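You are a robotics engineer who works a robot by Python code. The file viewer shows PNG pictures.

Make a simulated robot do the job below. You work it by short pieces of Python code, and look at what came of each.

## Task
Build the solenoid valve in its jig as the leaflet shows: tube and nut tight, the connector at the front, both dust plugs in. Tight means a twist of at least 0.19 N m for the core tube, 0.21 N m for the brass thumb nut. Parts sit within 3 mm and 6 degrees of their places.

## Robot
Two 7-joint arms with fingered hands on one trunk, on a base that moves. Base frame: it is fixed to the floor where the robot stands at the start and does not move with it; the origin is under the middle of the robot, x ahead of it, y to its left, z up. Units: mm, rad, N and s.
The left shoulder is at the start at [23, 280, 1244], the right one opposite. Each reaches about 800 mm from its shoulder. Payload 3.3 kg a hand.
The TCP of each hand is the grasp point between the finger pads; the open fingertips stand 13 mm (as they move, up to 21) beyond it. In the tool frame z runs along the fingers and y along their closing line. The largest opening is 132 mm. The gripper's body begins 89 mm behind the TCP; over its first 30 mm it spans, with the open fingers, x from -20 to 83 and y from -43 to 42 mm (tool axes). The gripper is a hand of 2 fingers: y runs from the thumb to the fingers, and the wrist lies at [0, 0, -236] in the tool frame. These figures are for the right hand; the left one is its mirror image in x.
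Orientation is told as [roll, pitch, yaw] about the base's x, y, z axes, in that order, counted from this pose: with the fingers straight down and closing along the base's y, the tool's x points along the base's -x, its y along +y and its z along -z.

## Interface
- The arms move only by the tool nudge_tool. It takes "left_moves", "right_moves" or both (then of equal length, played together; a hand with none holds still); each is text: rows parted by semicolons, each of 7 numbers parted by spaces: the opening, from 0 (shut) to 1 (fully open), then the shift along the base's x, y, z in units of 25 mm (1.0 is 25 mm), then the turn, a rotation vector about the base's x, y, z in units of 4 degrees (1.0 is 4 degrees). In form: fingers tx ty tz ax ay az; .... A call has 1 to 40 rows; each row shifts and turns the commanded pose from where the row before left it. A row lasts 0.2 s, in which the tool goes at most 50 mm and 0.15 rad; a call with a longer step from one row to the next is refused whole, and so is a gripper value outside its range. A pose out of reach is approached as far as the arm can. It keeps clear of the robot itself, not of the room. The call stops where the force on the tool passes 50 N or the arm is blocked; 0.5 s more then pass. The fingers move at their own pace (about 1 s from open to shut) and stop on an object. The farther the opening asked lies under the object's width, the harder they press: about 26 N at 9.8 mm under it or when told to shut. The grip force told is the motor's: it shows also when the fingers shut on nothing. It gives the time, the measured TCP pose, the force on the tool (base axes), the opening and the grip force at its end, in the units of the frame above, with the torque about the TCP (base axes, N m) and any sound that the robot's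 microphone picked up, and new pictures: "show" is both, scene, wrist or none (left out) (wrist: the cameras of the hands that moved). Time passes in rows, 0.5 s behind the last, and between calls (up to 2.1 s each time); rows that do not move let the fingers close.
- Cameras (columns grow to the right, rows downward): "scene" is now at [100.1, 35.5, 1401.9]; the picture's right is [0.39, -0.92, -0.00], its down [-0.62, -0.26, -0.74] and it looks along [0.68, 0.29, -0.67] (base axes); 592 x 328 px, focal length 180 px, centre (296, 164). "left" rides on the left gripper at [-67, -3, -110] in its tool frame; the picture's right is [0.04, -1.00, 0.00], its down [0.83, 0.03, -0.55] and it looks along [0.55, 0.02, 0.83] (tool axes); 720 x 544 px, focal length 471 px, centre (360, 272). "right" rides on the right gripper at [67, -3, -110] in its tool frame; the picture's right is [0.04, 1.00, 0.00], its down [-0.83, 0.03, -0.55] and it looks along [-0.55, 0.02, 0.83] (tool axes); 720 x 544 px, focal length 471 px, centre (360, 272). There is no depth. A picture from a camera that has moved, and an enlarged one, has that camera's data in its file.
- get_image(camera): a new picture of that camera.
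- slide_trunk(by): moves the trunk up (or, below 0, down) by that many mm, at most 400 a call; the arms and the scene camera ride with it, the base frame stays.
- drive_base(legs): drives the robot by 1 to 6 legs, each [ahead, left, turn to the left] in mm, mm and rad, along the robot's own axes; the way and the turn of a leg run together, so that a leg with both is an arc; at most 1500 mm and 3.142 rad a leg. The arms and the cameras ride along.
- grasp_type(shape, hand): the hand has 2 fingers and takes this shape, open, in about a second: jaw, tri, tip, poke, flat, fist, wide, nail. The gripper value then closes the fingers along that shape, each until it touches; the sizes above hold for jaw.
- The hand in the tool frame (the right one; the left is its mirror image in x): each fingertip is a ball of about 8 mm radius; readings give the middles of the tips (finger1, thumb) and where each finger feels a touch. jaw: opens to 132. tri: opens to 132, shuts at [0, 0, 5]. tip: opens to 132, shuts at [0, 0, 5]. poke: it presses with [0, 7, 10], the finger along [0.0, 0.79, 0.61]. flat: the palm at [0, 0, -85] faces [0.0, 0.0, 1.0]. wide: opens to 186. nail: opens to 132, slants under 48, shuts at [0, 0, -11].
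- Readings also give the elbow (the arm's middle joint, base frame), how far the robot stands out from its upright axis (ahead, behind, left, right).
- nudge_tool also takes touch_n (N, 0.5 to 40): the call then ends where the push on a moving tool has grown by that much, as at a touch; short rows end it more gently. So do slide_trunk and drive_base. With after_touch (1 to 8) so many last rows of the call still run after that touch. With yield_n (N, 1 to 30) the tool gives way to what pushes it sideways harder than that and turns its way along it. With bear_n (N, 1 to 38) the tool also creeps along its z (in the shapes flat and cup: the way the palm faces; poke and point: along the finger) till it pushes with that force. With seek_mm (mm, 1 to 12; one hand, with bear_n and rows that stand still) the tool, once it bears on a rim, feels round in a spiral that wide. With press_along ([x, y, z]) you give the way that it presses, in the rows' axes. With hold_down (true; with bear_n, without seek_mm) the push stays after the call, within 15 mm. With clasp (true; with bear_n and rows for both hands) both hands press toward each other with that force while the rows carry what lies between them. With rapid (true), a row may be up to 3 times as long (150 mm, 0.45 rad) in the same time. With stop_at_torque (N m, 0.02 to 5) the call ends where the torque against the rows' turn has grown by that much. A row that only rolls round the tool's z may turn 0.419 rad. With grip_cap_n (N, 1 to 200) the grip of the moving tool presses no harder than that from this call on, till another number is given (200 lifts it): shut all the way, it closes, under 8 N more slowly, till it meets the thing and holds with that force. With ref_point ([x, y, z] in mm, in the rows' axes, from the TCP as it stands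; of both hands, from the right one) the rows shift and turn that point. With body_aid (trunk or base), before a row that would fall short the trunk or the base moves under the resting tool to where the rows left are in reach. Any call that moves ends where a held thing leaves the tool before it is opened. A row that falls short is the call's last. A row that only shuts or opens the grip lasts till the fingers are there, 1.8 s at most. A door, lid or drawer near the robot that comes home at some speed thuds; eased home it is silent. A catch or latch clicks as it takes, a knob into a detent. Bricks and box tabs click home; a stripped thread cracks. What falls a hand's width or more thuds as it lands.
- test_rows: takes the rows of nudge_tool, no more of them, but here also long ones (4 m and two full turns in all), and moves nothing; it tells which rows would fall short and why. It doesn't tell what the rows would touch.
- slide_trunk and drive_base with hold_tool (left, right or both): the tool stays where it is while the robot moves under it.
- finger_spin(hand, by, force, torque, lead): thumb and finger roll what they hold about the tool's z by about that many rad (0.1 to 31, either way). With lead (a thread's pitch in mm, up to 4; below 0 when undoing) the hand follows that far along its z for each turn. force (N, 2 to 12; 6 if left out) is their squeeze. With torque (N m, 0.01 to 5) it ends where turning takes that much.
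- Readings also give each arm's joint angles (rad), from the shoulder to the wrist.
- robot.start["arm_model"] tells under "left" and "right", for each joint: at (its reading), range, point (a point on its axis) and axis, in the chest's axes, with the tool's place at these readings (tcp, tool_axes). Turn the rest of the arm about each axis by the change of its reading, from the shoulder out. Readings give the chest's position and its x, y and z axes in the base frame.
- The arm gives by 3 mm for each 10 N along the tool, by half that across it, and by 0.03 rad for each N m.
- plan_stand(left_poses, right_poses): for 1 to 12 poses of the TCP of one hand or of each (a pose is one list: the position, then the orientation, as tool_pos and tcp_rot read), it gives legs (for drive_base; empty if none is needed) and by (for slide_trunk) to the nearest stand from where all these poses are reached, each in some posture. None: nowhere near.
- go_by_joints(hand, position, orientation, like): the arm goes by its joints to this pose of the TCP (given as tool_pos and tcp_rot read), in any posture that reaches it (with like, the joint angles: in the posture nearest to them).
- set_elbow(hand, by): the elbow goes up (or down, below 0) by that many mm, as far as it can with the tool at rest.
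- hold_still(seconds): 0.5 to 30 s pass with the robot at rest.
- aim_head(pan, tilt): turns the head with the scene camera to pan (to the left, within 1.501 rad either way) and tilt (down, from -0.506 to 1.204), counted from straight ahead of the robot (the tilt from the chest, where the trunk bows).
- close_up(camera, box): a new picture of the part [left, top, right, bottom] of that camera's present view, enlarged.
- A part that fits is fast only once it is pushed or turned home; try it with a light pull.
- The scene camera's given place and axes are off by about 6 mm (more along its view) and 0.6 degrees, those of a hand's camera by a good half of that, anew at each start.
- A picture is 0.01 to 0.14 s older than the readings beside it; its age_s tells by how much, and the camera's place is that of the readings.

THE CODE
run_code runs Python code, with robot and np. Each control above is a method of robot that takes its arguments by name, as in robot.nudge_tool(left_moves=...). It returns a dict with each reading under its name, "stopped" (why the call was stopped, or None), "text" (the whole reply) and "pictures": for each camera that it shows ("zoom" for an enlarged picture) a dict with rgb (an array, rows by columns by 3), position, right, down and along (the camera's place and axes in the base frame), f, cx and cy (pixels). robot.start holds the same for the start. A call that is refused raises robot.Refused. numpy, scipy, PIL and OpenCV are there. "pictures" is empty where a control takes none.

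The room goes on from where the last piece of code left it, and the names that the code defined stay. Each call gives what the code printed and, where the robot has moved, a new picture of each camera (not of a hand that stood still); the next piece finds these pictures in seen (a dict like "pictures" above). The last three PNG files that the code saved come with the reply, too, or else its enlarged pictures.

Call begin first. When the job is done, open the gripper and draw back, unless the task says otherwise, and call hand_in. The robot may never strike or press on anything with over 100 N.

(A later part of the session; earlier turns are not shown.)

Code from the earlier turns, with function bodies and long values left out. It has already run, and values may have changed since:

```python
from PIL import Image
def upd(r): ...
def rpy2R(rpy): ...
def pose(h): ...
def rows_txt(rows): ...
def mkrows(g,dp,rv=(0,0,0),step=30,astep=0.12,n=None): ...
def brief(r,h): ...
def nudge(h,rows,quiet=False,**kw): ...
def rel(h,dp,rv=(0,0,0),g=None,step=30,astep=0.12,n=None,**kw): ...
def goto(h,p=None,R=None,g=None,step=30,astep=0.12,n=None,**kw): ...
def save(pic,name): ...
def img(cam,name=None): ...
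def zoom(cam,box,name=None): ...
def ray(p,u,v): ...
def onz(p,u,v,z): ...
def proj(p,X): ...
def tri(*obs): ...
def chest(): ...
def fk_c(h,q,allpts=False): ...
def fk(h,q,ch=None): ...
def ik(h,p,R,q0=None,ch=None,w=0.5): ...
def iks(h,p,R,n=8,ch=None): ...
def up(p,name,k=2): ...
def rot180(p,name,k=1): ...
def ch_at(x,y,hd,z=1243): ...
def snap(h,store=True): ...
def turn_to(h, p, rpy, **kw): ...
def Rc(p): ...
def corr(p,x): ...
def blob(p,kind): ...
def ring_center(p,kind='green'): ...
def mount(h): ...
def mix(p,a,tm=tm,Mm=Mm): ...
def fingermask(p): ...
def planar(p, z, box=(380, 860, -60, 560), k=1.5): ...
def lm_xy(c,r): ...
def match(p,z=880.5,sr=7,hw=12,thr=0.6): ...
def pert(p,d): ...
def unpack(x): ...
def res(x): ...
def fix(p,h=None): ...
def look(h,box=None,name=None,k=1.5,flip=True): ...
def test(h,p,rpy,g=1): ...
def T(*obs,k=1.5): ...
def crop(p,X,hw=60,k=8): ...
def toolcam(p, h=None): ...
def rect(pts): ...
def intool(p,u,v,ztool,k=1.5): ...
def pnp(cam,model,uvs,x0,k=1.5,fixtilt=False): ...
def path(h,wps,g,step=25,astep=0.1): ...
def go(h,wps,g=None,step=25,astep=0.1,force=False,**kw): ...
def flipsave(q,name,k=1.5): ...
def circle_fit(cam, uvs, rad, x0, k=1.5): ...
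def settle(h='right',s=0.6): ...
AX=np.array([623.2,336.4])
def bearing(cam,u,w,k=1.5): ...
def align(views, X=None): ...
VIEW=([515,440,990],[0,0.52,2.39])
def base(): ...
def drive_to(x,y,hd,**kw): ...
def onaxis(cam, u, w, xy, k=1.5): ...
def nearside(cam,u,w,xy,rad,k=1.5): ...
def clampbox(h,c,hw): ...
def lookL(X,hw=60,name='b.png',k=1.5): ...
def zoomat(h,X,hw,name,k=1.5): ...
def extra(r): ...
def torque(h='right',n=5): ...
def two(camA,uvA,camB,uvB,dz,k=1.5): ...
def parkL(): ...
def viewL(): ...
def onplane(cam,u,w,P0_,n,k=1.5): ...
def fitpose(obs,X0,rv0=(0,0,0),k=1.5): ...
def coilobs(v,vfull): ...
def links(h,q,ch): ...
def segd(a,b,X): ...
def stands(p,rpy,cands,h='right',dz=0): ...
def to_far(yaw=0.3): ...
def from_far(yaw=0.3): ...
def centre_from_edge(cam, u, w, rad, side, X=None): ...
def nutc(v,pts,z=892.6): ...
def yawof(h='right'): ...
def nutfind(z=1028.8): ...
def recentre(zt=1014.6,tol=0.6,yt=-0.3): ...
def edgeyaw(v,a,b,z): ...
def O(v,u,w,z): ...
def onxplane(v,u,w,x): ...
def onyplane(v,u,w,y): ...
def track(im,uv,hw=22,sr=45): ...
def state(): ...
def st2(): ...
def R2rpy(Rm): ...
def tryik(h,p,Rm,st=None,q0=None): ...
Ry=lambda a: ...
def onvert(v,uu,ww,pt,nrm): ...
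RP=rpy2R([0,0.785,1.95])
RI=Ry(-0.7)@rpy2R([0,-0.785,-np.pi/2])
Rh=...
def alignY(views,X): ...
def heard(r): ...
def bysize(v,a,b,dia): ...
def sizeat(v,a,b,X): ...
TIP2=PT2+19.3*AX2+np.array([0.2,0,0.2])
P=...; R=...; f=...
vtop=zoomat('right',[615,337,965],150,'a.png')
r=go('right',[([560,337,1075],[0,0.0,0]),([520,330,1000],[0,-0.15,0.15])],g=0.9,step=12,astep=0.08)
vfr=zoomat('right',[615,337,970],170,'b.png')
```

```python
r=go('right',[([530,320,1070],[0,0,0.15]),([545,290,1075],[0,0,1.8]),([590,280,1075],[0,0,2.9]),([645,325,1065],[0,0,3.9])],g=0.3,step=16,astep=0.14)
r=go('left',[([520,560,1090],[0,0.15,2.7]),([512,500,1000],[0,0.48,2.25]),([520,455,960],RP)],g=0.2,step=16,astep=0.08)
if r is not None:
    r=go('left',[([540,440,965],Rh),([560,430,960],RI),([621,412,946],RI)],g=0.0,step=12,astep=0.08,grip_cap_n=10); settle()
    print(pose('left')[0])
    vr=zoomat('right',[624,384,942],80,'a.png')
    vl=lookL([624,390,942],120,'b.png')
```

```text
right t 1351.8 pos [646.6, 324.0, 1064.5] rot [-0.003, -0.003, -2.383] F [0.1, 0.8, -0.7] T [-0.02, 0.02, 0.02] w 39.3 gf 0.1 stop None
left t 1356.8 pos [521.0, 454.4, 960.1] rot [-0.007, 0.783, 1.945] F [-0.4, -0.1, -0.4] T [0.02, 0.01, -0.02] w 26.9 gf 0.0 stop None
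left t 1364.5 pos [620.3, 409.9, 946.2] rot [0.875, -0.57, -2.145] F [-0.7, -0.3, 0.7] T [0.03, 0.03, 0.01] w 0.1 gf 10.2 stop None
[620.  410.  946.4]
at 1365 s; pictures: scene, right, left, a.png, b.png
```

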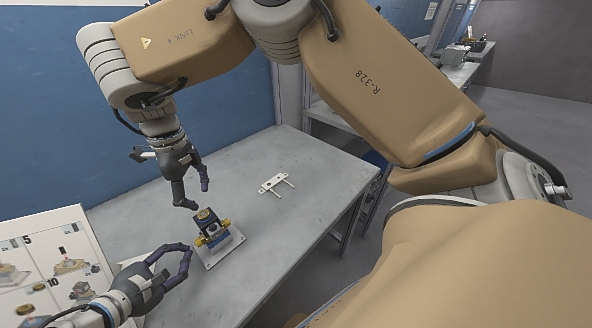

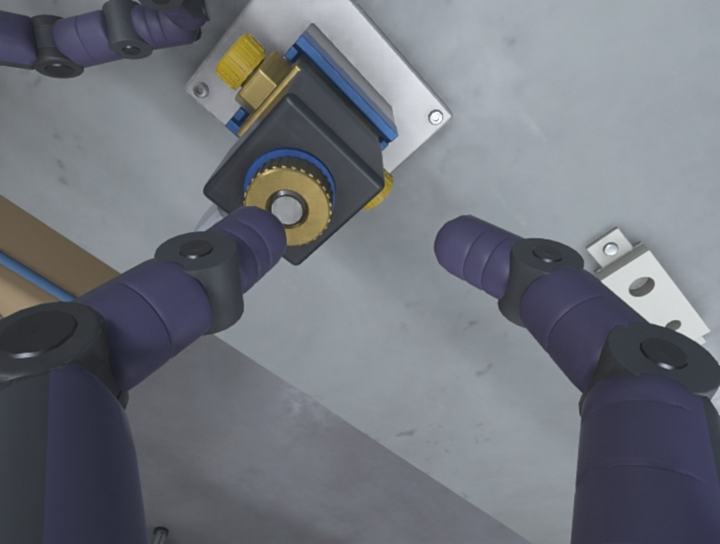

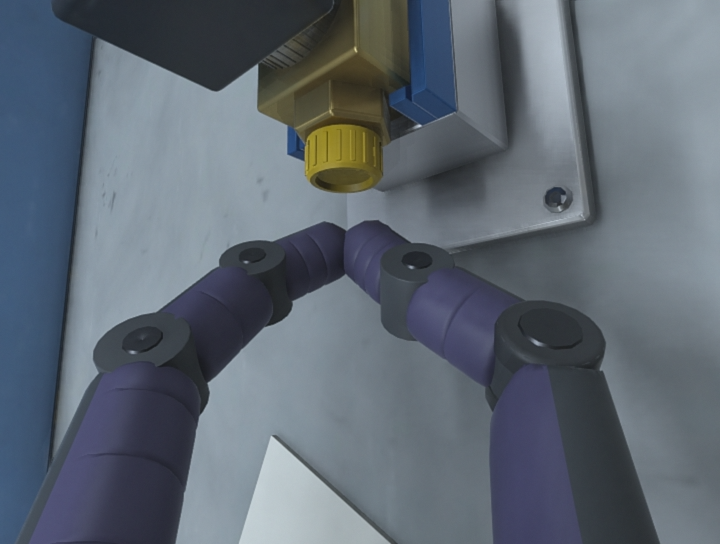

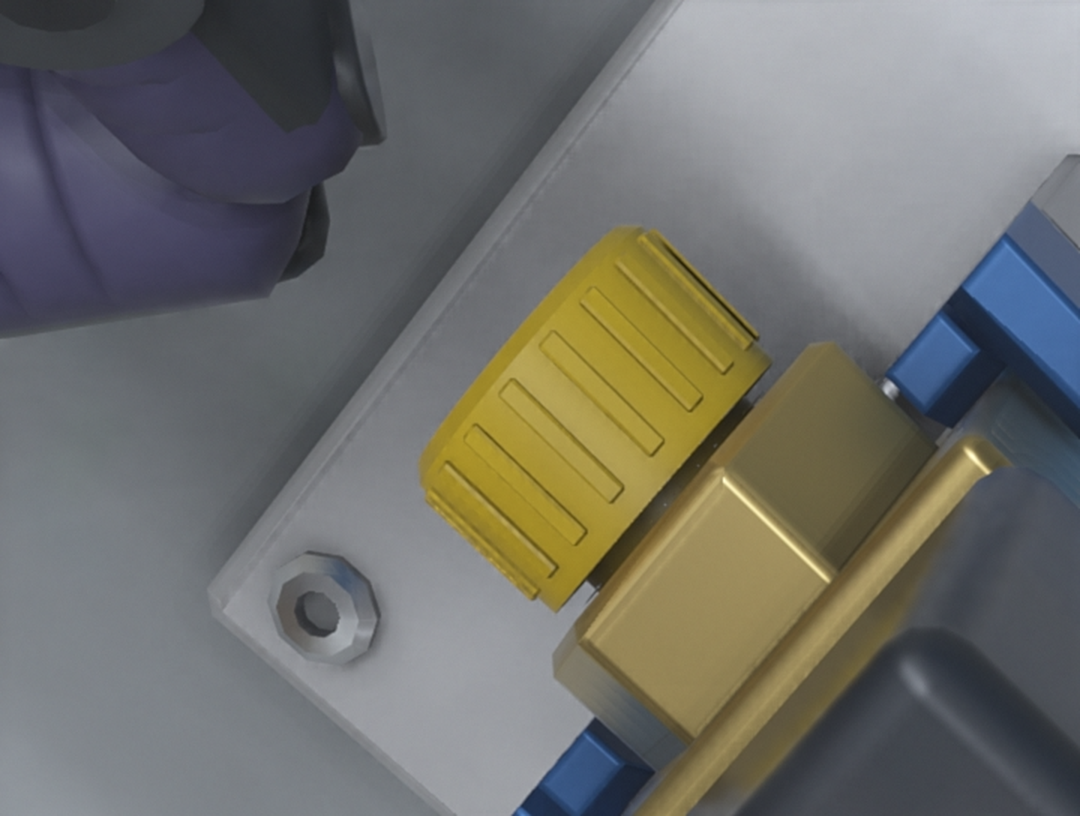

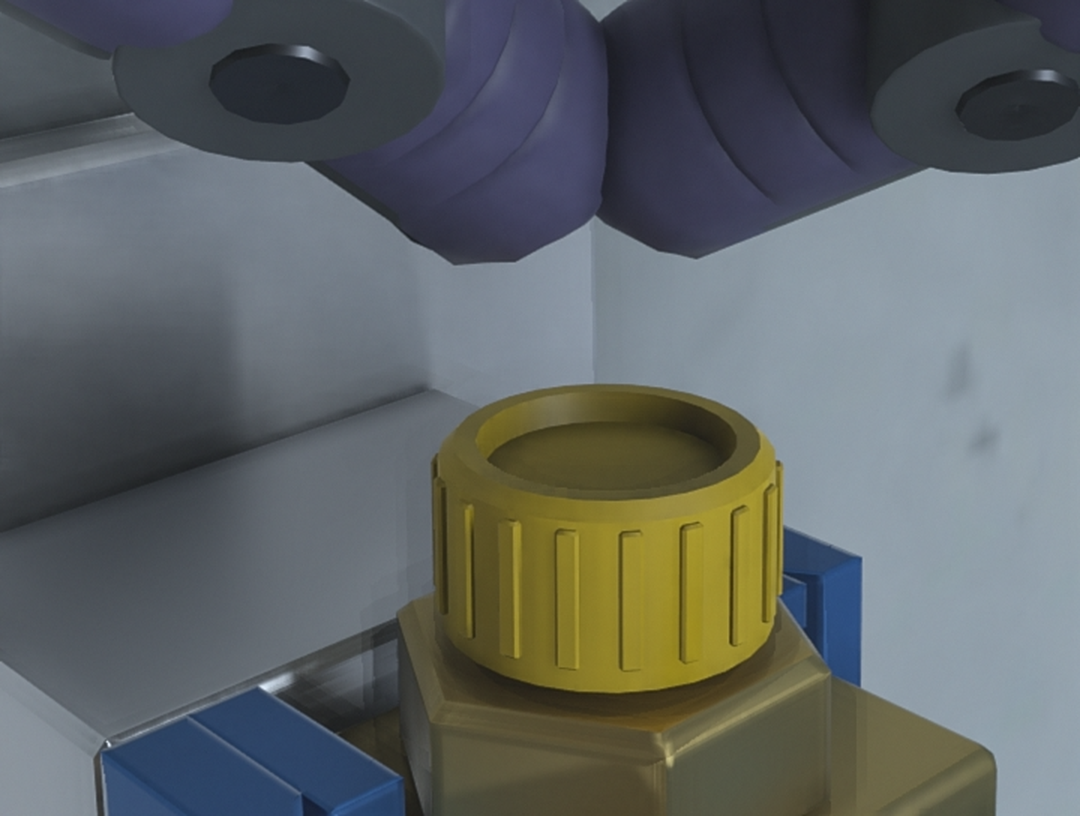

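```python
r=rel('left',[0.5,-16,-0.3],n=12,touch_n=2.5); print(heard(r))
for i in range(12):
    r=nudge('left',mkrows(0,np.array([0,-0.8,0]),np.zeros(3),30,0.1,1),quiet=True); h1=heard(r)
    r=settle(s=1.0); f=np.array(r['left_mean force']); print(i,pose('left')[0],f.round(1),h1+heard(r))
    if f[1]>8.8: break
vr=zoomat('right',[624,384,942],80,'a.png')
r=rel('left',[-3,25,3],n=8); settle()
vr=zoomat('right',[624,384,942],80,'b.png')
```

```text
left t 1368.0 pos [619.4, 398.4, 945.5] rot [0.876, -0.57, -2.143] F [0.3, 0.1, 1.1] T [0.02, -0.02, 0.0] w 0.1 gf 9.8 stop stopped in row 12 (left hand): the force on the tool changed by as much as was asked; the commanded pose now lies on the row's line, as far along as the tool got
[]
0 [619.2 398.2 945.9] [-0.2  1.8  0. ] []
1 [619.3 398.  945.9] [-0.3  1.4  0.2] []
2 [619.8 396.4 945.1] [-0.8  2.8 -0.1] []
3 [618.3 397.2 946. ] [-0.3  3.2  0.1] []
4 [618.2 397.  946.3] [-0.2  4.2 -0.5] []
5 [618.5 396.7 946. ] [-1.   5.6  0.6] []
6 [619.1 395.  945.2] [-0.5  7.6  0.4] []
7 [619.1 395.  945.2] [-0.4  7.7  0.4] []
8 [619.3 394.9 945.1] [-2.  10.   1.8] []
left t 1382.8 pos [616.1, 415.8, 948.6] rot [0.876, -0.57, -2.142] F [-0.6, 0.4, 0.6] T [0.01, -0.01, 0.01] w 0.1 gf 9.8 stop None
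at 1383 s; pictures: scene, left, a.png, b.png
```

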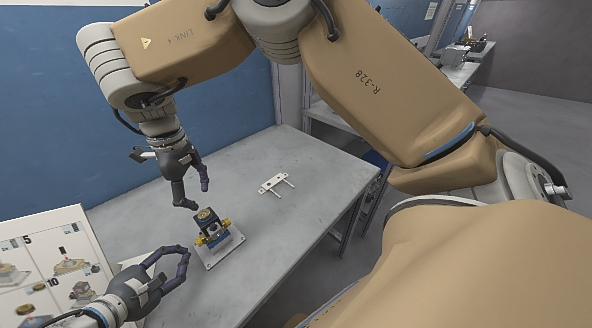

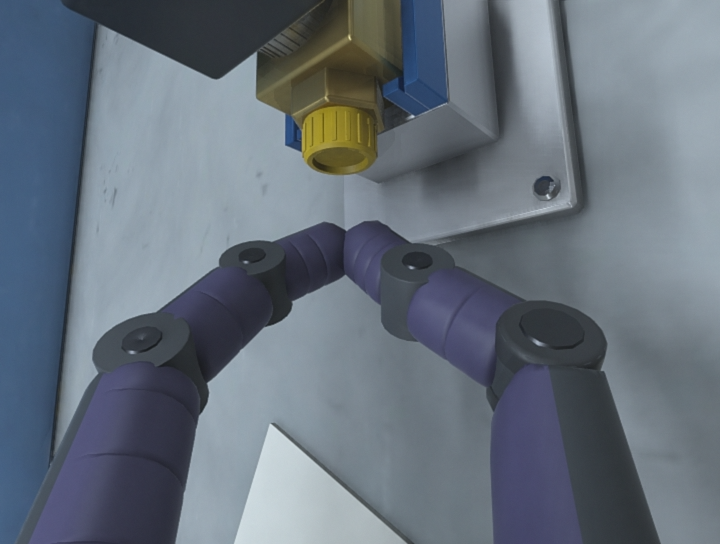

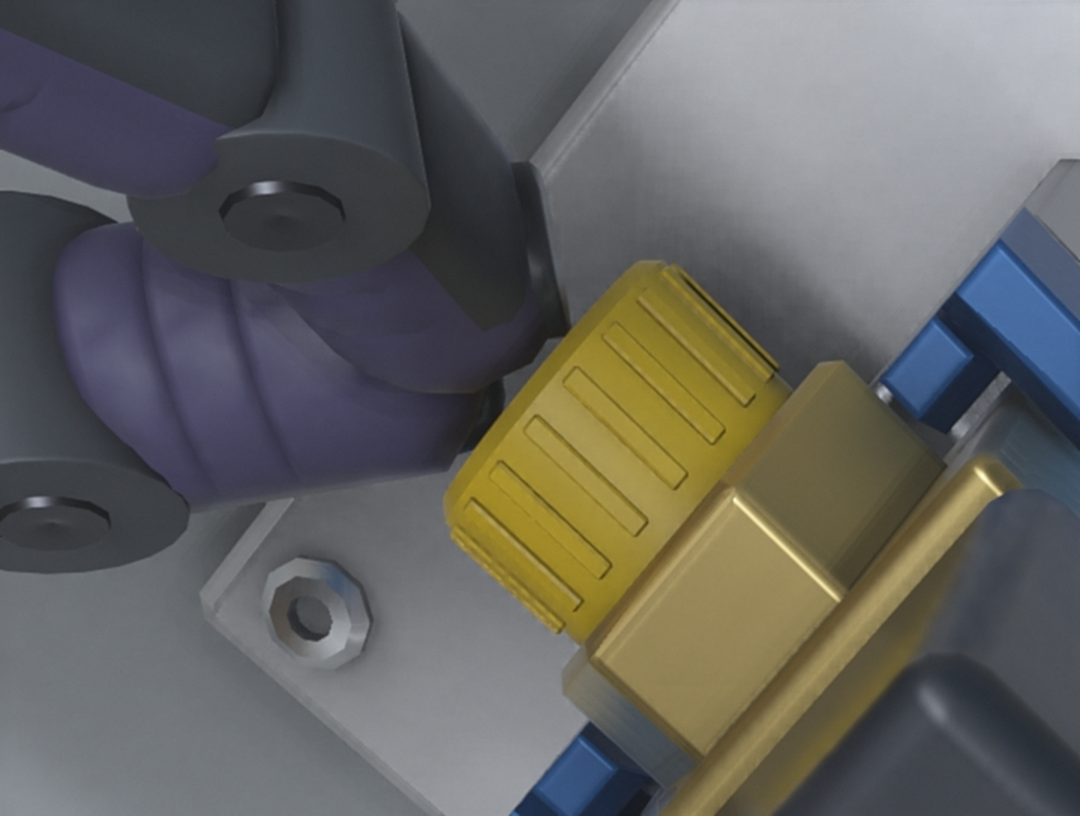

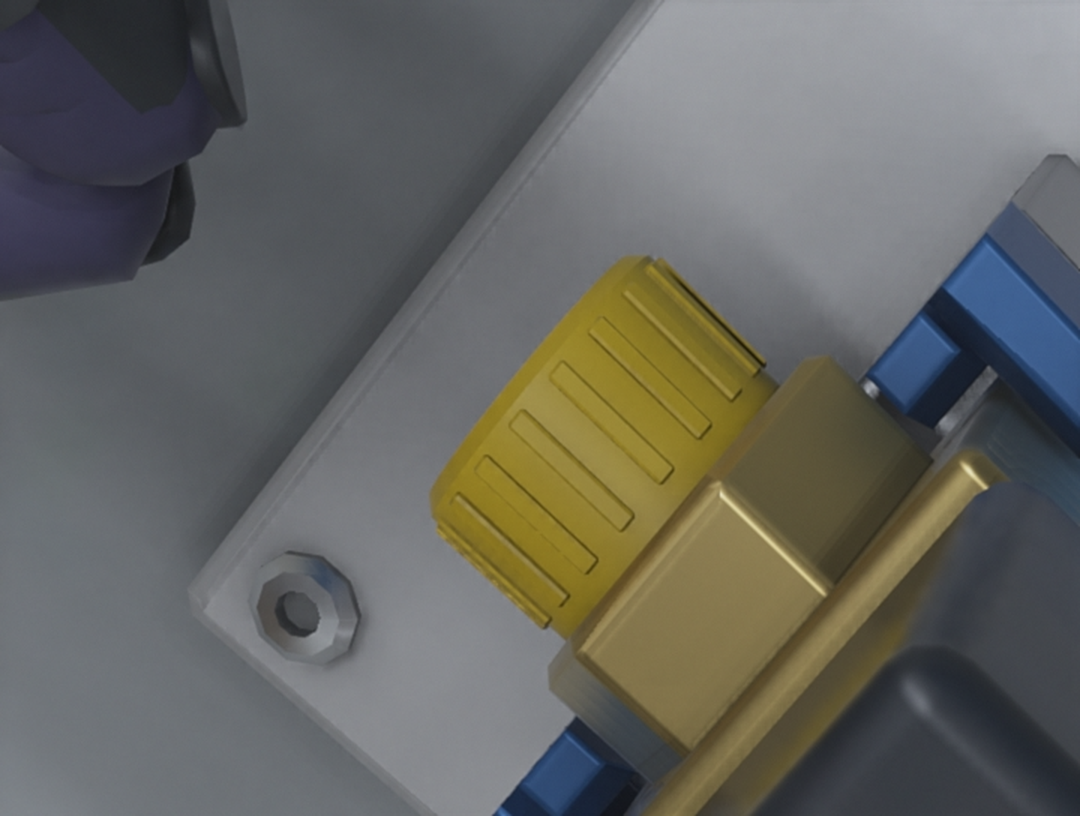

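```python
r=go('left',[([560,430,962],RI),([540,440,965],Rh),([520,455,960],RP),([512,500,1000],[0,0.48,2.25])],g=0.3,step=14,astep=0.1)
r=go('right',[([590,320,1075],[0,0,3.4]),([555,337,1070],[0,0,np.pi])],g=0.9,step=14,astep=0.1); settle()
vtop=look('right',None,None); print(vtop['position'])
vtop=zoomat('right',[615,337,990],150,'a.png')
r=go('right',[([540,300,1075],[0,0,1.8]),([545,310,1075],[0,0,0.3]),([530,337,1010],[0,-0.1,0.0])],g=0.9,step=14,astep=0.14); settle()
vfr=zoomat('right',[615,337,975],170,'b.png'); print(vfr['position'])
r=go('right',[([530,290,1075],[0,0,0.0]),([545,120,1075],[0,0,0.0])],g=0.9,step=16,astep=0.1)
r=go('left',[VIEW],g=0.8,step=12); settle()
vl=lookL([615,AX[1],975],150,'c.png')
```

```text
left t 1390.5 pos [512.2, 499.5, 1000.6] rot [-0.004, 0.48, 2.252] F [0.3, -0.2, -0.3] T [0.02, 0.06, 0.01] w 40.3 gf 0.0 stop None
right t 1392.5 pos [555.4, 338.6, 1071.0] rot [-0.001, 0.005, -3.141] F [-1.3, 0.3, -0.4] T [0.0, -0.01, 0.0] w 120.0 gf 0.1 stop None
[ 618.443  340.694 1177.774]
right t 1398.9 pos [528.2, 337.3, 1011.3] rot [0.001, -0.1, -0.001] F [-0.4, -0.7, -0.9] T [0.03, -0.01, 0.03] w 120.0 gf 0.1 stop None
[ 453.296  333.81  1109.77 ]
right t 1403.8 pos [545.7, 119.8, 1074.2] rot [0.007, -0.003, -0.001] F [0.2, -0.2, 0.2] T [-0.04, -0.04, -0.01] w 120.0 gf 0.1 stop None
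left t 1405.8 pos [517.2, 441.7, 989.9] rot [0.001, 0.524, 2.391] F [-0.1, -0.3, -1.1] T [-0.01, 0.0, -0.01] w 105.1 gf 0.1 stop None
at 1406 s; pictures: scene, right, left, a.png, b.png, c.png
```

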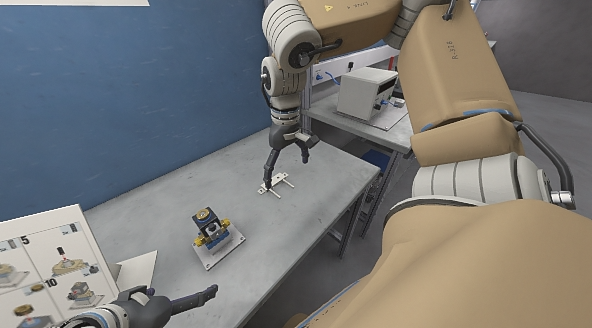

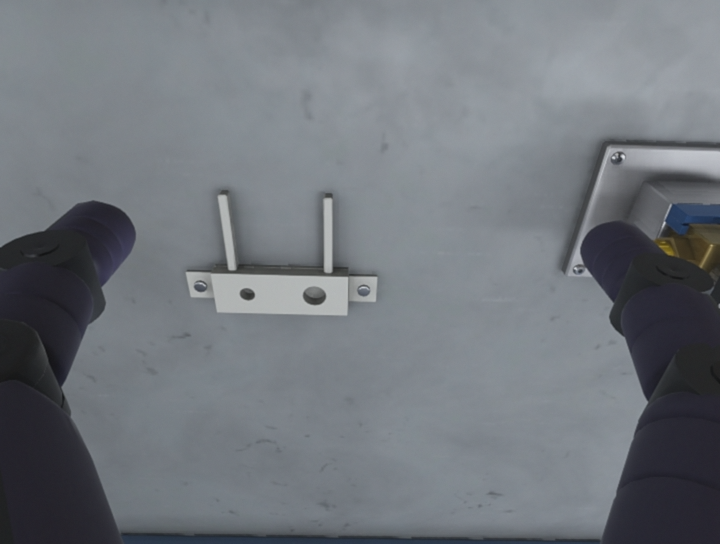

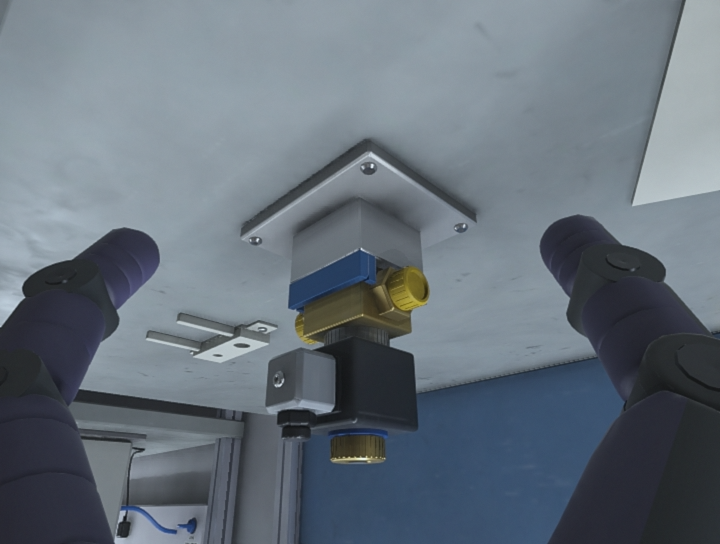

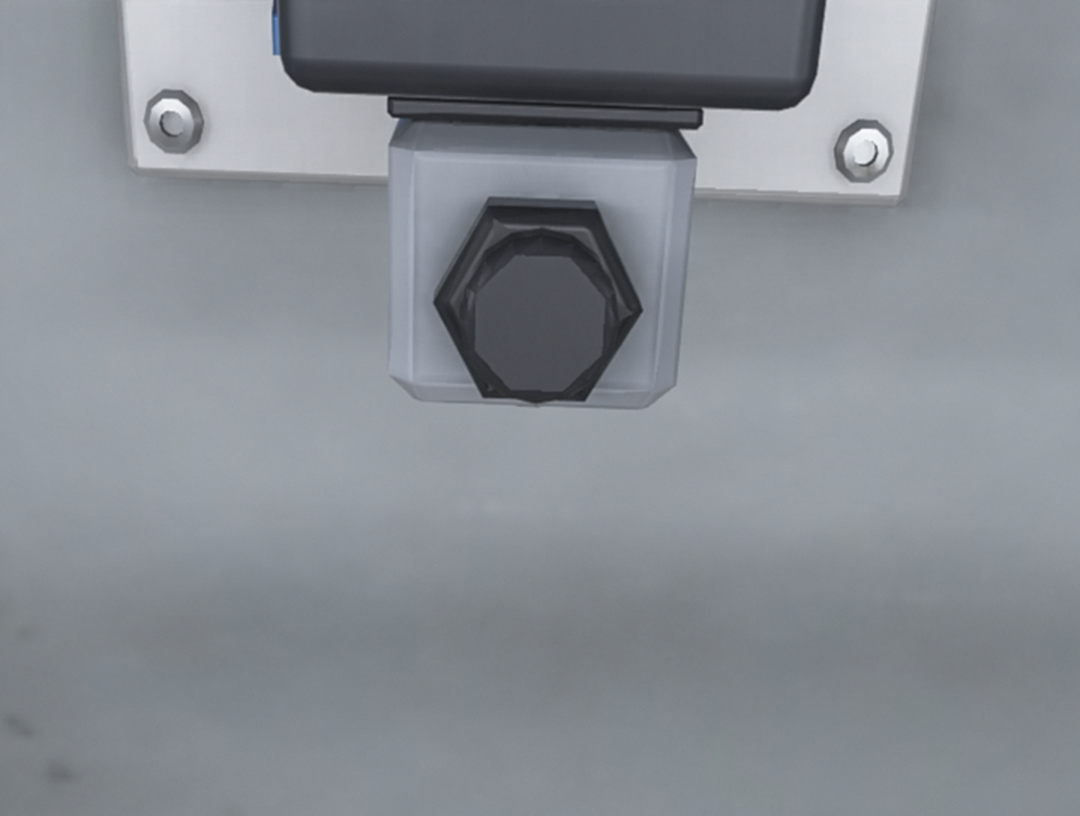

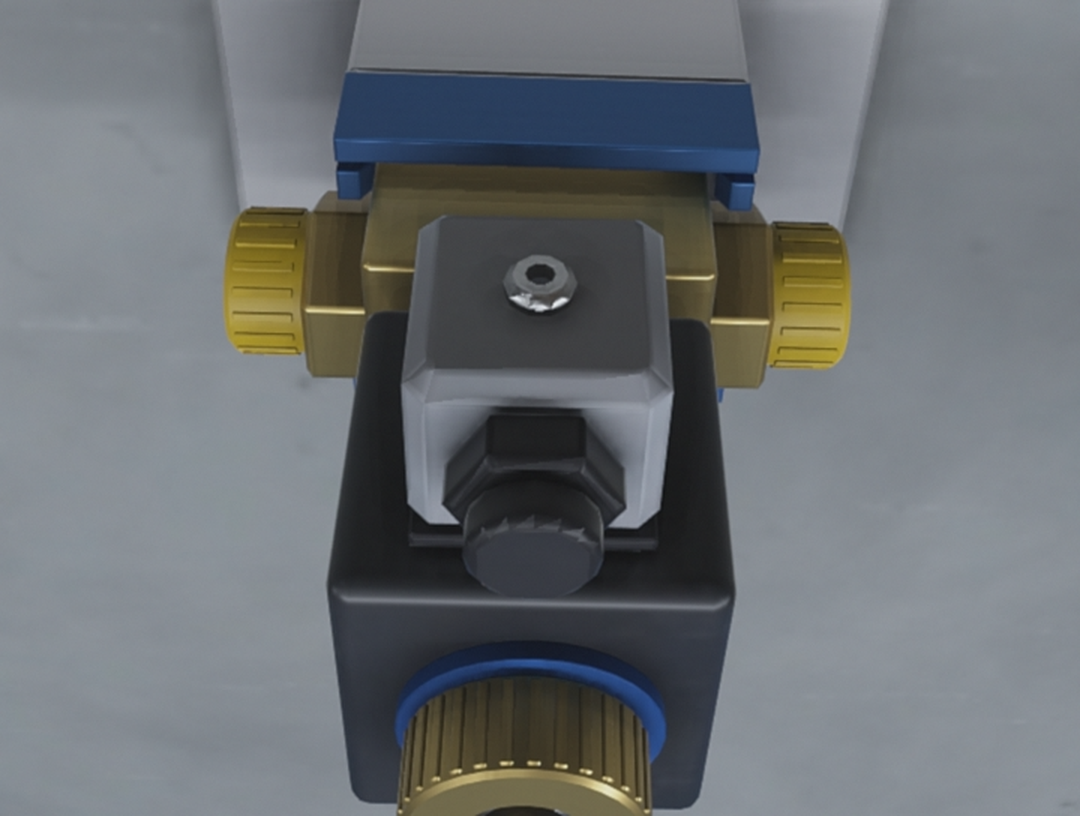

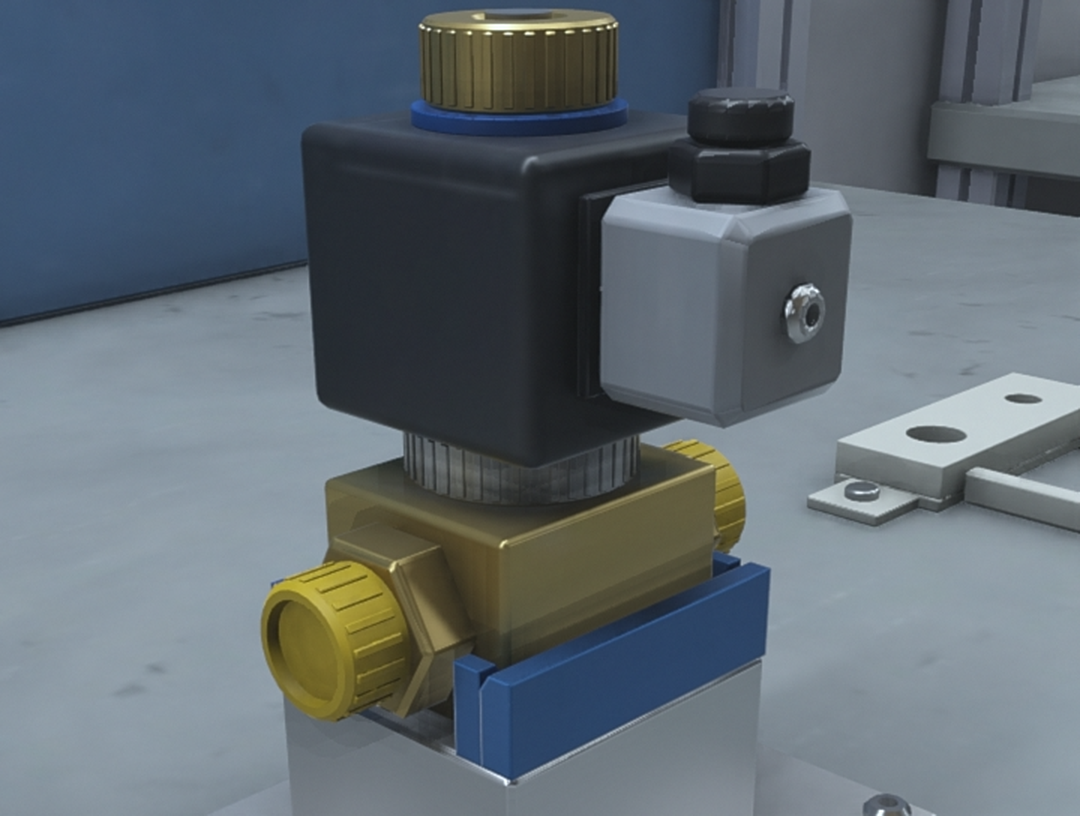

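```python
print('rail',edgeyaw(vfr,(335,142),(759,151),940.5))
print('body',edgeyaw(vfr,(368,267),(712,277),960))
print('coil',edgeyaw(vfr,(340,597),(725,604),1012.5))
print('coil from above',edgeyaw(vtop,(780,110),(315,92),1012),'jig plate',edgeyaw(vtop,(900,197),(137,168),886))
r=parkL()
r=go('right',[([535,-10,1075],[0,0,0])],g=1.0,step=18)
r=upd(robot.hold_still(seconds=3)); print(heard(r))
r=upd(robot.aim_head(pan=-0.3,tilt=0.75))
p=img('scene'); u=proj(p,[623,337,975]); print(u)
z=zoom('scene',[int(u[0]-60),int(u[1]-45),int(u[0]+60),int(u[1]+45)]); Image.fromarray(z['rgb']).save('a.png')
```

```text
rail (array([597.3, 305.1, 940.5]), array([596.1, 368. , 940.5]), 0.019)
body (array([603.5, 311.8, 960. ]), array([603.2, 360.3, 960. ]), 0.007)
coil (array([ 603.9,  314.2, 1012.5]), array([ 603.1,  358.1, 1012.5]), 0.018)
coil from above (array([ 601.2,  315.8, 1012. ]), array([ 600.7,  356.4, 1012. ]), 0.012) jig plate (array([576.7, 276.3, 886. ]), array([575.3, 396.4, 886. ]), 0.012)
left t 1409.7 pos [497.7, 700.9, 1160.7] rot [0.004, -0.002, 3.098] F [-0.2, 0.1, 0.3] T [0.01, 0.0, 0.0] w 105.1 gf 0.1 stop None
right t 1411.7 pos [535.7, -10.2, 1073.2] rot [-0.001, -0.002, -0.002] F [-0.7, -0.6, 0.6] T [0.0, 0.0, -0.03] w 130.9 gf 0.0 stop None
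[]
[281.269 194.304]
at 1416 s; pictures: scene, right, left, a.png
```

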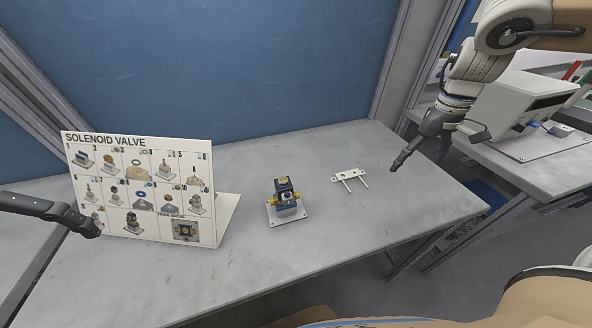

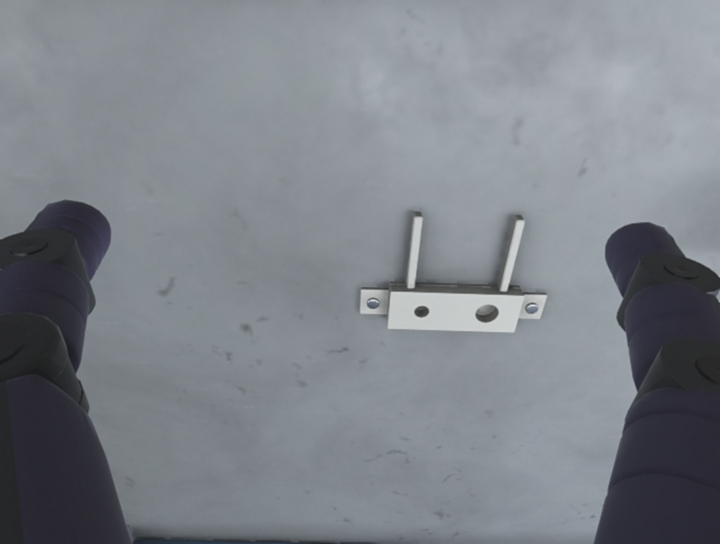

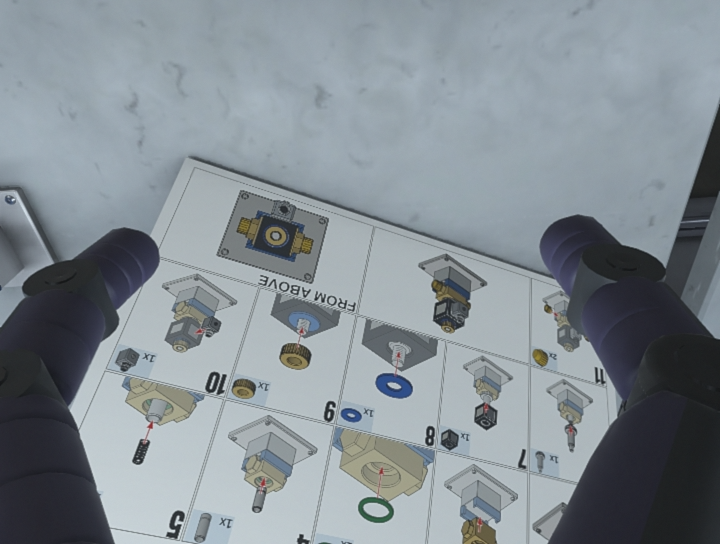

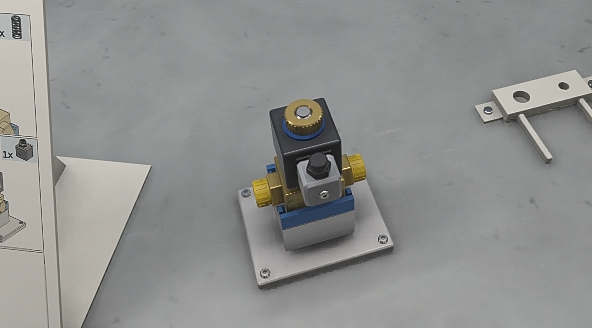

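Request:
hand_in()

```text
Handed in.
```

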